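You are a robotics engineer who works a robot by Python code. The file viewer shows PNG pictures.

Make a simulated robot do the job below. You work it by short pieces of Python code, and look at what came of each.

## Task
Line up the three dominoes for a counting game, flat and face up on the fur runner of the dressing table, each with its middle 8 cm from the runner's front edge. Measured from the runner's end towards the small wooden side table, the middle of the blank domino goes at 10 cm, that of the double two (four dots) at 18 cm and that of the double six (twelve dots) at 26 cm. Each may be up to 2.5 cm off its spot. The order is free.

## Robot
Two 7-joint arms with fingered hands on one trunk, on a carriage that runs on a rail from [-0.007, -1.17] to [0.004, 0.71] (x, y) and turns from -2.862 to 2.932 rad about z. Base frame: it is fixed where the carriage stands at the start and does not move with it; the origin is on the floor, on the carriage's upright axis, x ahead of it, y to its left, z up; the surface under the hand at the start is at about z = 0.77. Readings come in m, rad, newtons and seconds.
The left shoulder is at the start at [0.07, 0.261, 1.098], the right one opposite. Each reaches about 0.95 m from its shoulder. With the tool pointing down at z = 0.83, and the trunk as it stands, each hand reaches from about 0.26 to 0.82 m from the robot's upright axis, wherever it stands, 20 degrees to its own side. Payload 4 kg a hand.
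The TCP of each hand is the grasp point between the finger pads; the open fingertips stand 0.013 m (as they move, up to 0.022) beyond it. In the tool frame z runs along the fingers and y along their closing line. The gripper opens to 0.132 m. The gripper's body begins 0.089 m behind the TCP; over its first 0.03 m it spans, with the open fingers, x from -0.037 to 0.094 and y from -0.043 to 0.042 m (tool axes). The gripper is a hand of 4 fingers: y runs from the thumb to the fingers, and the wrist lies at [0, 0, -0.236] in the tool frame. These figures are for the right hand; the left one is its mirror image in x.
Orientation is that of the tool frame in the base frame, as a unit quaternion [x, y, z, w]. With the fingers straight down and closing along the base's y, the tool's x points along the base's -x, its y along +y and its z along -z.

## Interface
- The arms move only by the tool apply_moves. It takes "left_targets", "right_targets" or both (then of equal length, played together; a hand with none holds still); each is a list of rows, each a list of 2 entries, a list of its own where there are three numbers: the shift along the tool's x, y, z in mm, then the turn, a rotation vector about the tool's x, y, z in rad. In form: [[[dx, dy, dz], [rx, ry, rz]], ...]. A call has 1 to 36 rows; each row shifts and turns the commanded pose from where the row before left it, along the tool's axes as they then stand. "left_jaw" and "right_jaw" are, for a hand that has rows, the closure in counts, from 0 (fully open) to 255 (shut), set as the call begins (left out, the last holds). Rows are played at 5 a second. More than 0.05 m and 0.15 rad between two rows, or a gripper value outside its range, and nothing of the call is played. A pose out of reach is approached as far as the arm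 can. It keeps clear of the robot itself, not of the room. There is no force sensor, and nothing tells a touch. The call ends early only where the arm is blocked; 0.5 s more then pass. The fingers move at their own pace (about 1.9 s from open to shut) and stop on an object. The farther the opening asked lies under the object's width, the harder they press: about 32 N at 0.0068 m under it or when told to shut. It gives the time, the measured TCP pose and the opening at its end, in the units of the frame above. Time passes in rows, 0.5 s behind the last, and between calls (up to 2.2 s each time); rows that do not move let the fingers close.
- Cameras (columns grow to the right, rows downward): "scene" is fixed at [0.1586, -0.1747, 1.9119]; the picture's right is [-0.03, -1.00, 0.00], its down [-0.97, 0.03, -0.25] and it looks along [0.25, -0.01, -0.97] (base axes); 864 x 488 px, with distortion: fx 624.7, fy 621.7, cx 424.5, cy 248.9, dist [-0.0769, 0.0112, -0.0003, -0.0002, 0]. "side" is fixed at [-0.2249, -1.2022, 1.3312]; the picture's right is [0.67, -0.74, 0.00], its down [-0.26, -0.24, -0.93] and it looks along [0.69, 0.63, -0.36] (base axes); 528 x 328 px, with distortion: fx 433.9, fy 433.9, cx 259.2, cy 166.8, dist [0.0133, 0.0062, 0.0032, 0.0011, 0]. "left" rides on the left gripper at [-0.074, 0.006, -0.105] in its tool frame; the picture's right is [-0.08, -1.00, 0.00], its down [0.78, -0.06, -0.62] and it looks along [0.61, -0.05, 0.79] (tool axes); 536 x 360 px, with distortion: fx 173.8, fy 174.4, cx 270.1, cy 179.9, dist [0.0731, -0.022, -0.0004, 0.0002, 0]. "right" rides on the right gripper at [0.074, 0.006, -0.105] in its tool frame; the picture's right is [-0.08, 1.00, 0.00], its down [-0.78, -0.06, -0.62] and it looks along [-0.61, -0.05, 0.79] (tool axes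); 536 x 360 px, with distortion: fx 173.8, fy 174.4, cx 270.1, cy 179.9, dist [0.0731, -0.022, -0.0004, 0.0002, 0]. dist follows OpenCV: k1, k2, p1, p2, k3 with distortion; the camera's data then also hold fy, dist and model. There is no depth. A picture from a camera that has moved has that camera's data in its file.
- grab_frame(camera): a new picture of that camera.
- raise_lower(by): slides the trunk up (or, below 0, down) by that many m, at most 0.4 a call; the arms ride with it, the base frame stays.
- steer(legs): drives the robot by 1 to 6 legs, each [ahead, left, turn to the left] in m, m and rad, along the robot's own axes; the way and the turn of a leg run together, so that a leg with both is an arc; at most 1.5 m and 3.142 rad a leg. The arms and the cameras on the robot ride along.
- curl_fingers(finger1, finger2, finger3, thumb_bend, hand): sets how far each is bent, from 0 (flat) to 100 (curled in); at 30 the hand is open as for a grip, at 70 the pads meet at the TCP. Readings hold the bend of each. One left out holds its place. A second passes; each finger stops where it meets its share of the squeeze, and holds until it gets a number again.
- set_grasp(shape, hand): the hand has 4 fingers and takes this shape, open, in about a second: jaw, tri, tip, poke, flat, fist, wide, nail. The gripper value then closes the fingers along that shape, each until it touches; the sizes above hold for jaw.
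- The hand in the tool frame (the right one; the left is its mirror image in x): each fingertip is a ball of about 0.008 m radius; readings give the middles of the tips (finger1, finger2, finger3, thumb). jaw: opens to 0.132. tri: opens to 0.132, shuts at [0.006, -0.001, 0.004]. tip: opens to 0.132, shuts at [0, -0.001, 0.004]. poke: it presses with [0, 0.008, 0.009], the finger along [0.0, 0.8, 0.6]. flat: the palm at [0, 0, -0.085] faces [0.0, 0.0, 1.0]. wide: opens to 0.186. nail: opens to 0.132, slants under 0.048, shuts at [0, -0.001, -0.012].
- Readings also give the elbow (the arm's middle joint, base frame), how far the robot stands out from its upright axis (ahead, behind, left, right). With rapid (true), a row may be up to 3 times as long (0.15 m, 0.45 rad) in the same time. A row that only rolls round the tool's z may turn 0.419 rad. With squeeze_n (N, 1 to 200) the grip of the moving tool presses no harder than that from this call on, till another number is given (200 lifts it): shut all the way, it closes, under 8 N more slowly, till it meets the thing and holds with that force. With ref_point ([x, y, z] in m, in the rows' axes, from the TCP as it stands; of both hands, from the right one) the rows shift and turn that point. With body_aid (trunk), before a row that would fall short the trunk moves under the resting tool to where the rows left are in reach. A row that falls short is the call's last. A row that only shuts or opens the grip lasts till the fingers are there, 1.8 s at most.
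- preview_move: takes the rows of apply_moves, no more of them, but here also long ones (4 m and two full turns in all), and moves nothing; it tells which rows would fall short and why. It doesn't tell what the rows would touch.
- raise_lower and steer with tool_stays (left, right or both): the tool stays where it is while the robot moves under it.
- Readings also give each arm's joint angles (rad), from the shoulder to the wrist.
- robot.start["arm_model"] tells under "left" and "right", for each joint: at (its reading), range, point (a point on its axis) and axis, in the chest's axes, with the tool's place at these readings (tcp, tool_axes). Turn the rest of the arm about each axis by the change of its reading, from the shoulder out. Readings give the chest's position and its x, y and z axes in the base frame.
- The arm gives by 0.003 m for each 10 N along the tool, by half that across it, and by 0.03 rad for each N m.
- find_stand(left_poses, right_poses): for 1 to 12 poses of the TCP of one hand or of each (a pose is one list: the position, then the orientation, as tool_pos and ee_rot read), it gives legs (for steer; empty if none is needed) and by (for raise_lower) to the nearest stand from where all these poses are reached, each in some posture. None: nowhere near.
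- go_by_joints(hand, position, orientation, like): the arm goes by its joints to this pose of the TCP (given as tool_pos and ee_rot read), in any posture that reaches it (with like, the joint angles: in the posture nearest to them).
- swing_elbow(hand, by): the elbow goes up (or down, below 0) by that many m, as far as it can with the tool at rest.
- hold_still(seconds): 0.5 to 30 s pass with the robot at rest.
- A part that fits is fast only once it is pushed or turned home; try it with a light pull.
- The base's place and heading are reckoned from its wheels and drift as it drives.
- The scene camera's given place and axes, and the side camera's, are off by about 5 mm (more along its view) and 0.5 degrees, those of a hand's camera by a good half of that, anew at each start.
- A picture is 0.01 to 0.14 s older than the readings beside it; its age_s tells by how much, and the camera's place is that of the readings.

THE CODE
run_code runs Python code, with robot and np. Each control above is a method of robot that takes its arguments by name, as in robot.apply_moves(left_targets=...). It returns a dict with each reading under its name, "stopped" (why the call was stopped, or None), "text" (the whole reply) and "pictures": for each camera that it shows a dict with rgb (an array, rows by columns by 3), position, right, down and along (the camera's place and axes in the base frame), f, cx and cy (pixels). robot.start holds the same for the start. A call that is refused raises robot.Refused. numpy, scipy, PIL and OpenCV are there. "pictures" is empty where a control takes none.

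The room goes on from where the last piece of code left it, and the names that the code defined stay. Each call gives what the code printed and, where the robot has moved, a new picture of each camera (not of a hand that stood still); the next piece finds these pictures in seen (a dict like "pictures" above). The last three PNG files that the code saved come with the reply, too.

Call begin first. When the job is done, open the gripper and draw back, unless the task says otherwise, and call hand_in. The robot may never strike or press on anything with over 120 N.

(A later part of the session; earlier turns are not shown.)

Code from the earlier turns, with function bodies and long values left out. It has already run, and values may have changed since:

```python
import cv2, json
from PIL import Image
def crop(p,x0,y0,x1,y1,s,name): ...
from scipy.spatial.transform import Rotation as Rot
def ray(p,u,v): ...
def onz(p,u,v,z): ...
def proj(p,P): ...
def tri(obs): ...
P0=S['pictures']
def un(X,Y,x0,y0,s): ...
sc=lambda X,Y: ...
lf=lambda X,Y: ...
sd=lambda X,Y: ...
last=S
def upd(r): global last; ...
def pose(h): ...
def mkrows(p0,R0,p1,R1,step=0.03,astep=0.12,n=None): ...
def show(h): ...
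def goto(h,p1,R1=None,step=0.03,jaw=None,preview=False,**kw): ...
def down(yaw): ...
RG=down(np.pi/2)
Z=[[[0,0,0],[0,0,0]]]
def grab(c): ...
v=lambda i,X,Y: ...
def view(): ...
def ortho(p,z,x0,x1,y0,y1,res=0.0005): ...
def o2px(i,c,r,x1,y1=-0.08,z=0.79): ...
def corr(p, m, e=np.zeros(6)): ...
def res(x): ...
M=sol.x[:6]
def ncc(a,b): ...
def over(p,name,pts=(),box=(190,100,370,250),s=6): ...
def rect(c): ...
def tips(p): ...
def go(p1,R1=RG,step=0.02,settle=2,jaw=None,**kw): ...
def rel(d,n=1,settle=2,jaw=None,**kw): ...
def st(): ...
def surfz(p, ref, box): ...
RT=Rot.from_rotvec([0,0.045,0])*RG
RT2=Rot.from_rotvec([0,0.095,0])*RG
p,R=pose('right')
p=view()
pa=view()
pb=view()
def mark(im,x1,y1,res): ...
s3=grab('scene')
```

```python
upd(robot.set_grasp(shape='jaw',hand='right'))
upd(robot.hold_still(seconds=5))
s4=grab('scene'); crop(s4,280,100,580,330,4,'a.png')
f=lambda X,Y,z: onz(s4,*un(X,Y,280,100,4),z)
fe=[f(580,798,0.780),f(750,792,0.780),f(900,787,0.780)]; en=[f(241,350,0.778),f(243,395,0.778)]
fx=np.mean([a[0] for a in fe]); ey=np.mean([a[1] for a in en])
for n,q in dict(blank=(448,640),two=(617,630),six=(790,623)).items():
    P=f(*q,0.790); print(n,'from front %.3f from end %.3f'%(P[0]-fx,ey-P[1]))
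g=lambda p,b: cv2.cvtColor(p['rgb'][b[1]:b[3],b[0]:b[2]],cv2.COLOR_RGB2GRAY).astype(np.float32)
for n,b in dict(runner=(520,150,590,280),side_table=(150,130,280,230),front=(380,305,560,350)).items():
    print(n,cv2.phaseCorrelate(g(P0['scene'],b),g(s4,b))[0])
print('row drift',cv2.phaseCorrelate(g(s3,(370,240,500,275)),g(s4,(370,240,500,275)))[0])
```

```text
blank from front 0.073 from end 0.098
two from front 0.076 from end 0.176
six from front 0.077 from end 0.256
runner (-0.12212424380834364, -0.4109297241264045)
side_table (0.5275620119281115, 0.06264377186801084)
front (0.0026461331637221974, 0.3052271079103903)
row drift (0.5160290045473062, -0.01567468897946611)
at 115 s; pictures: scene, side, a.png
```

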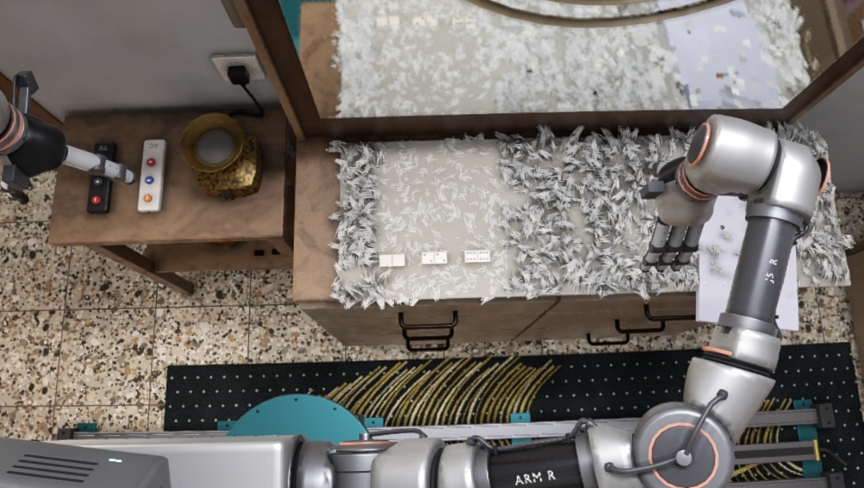

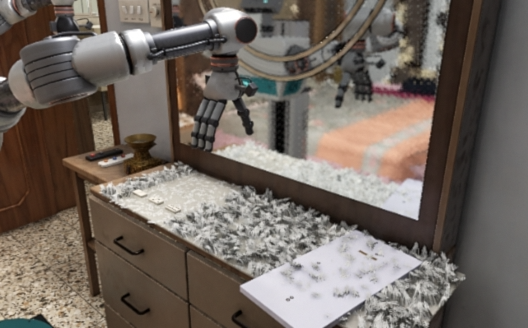

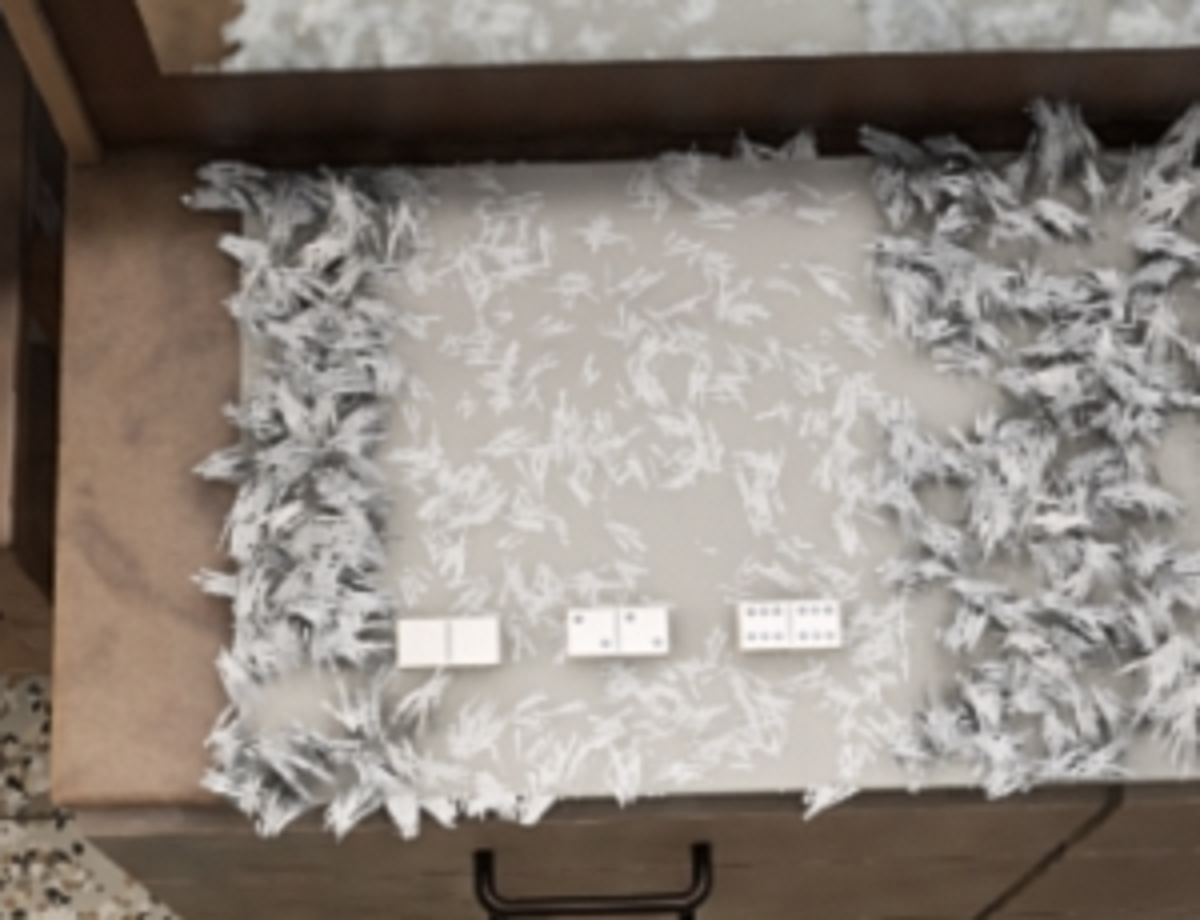

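Request:
hand_in()

```text
Handed in.
```

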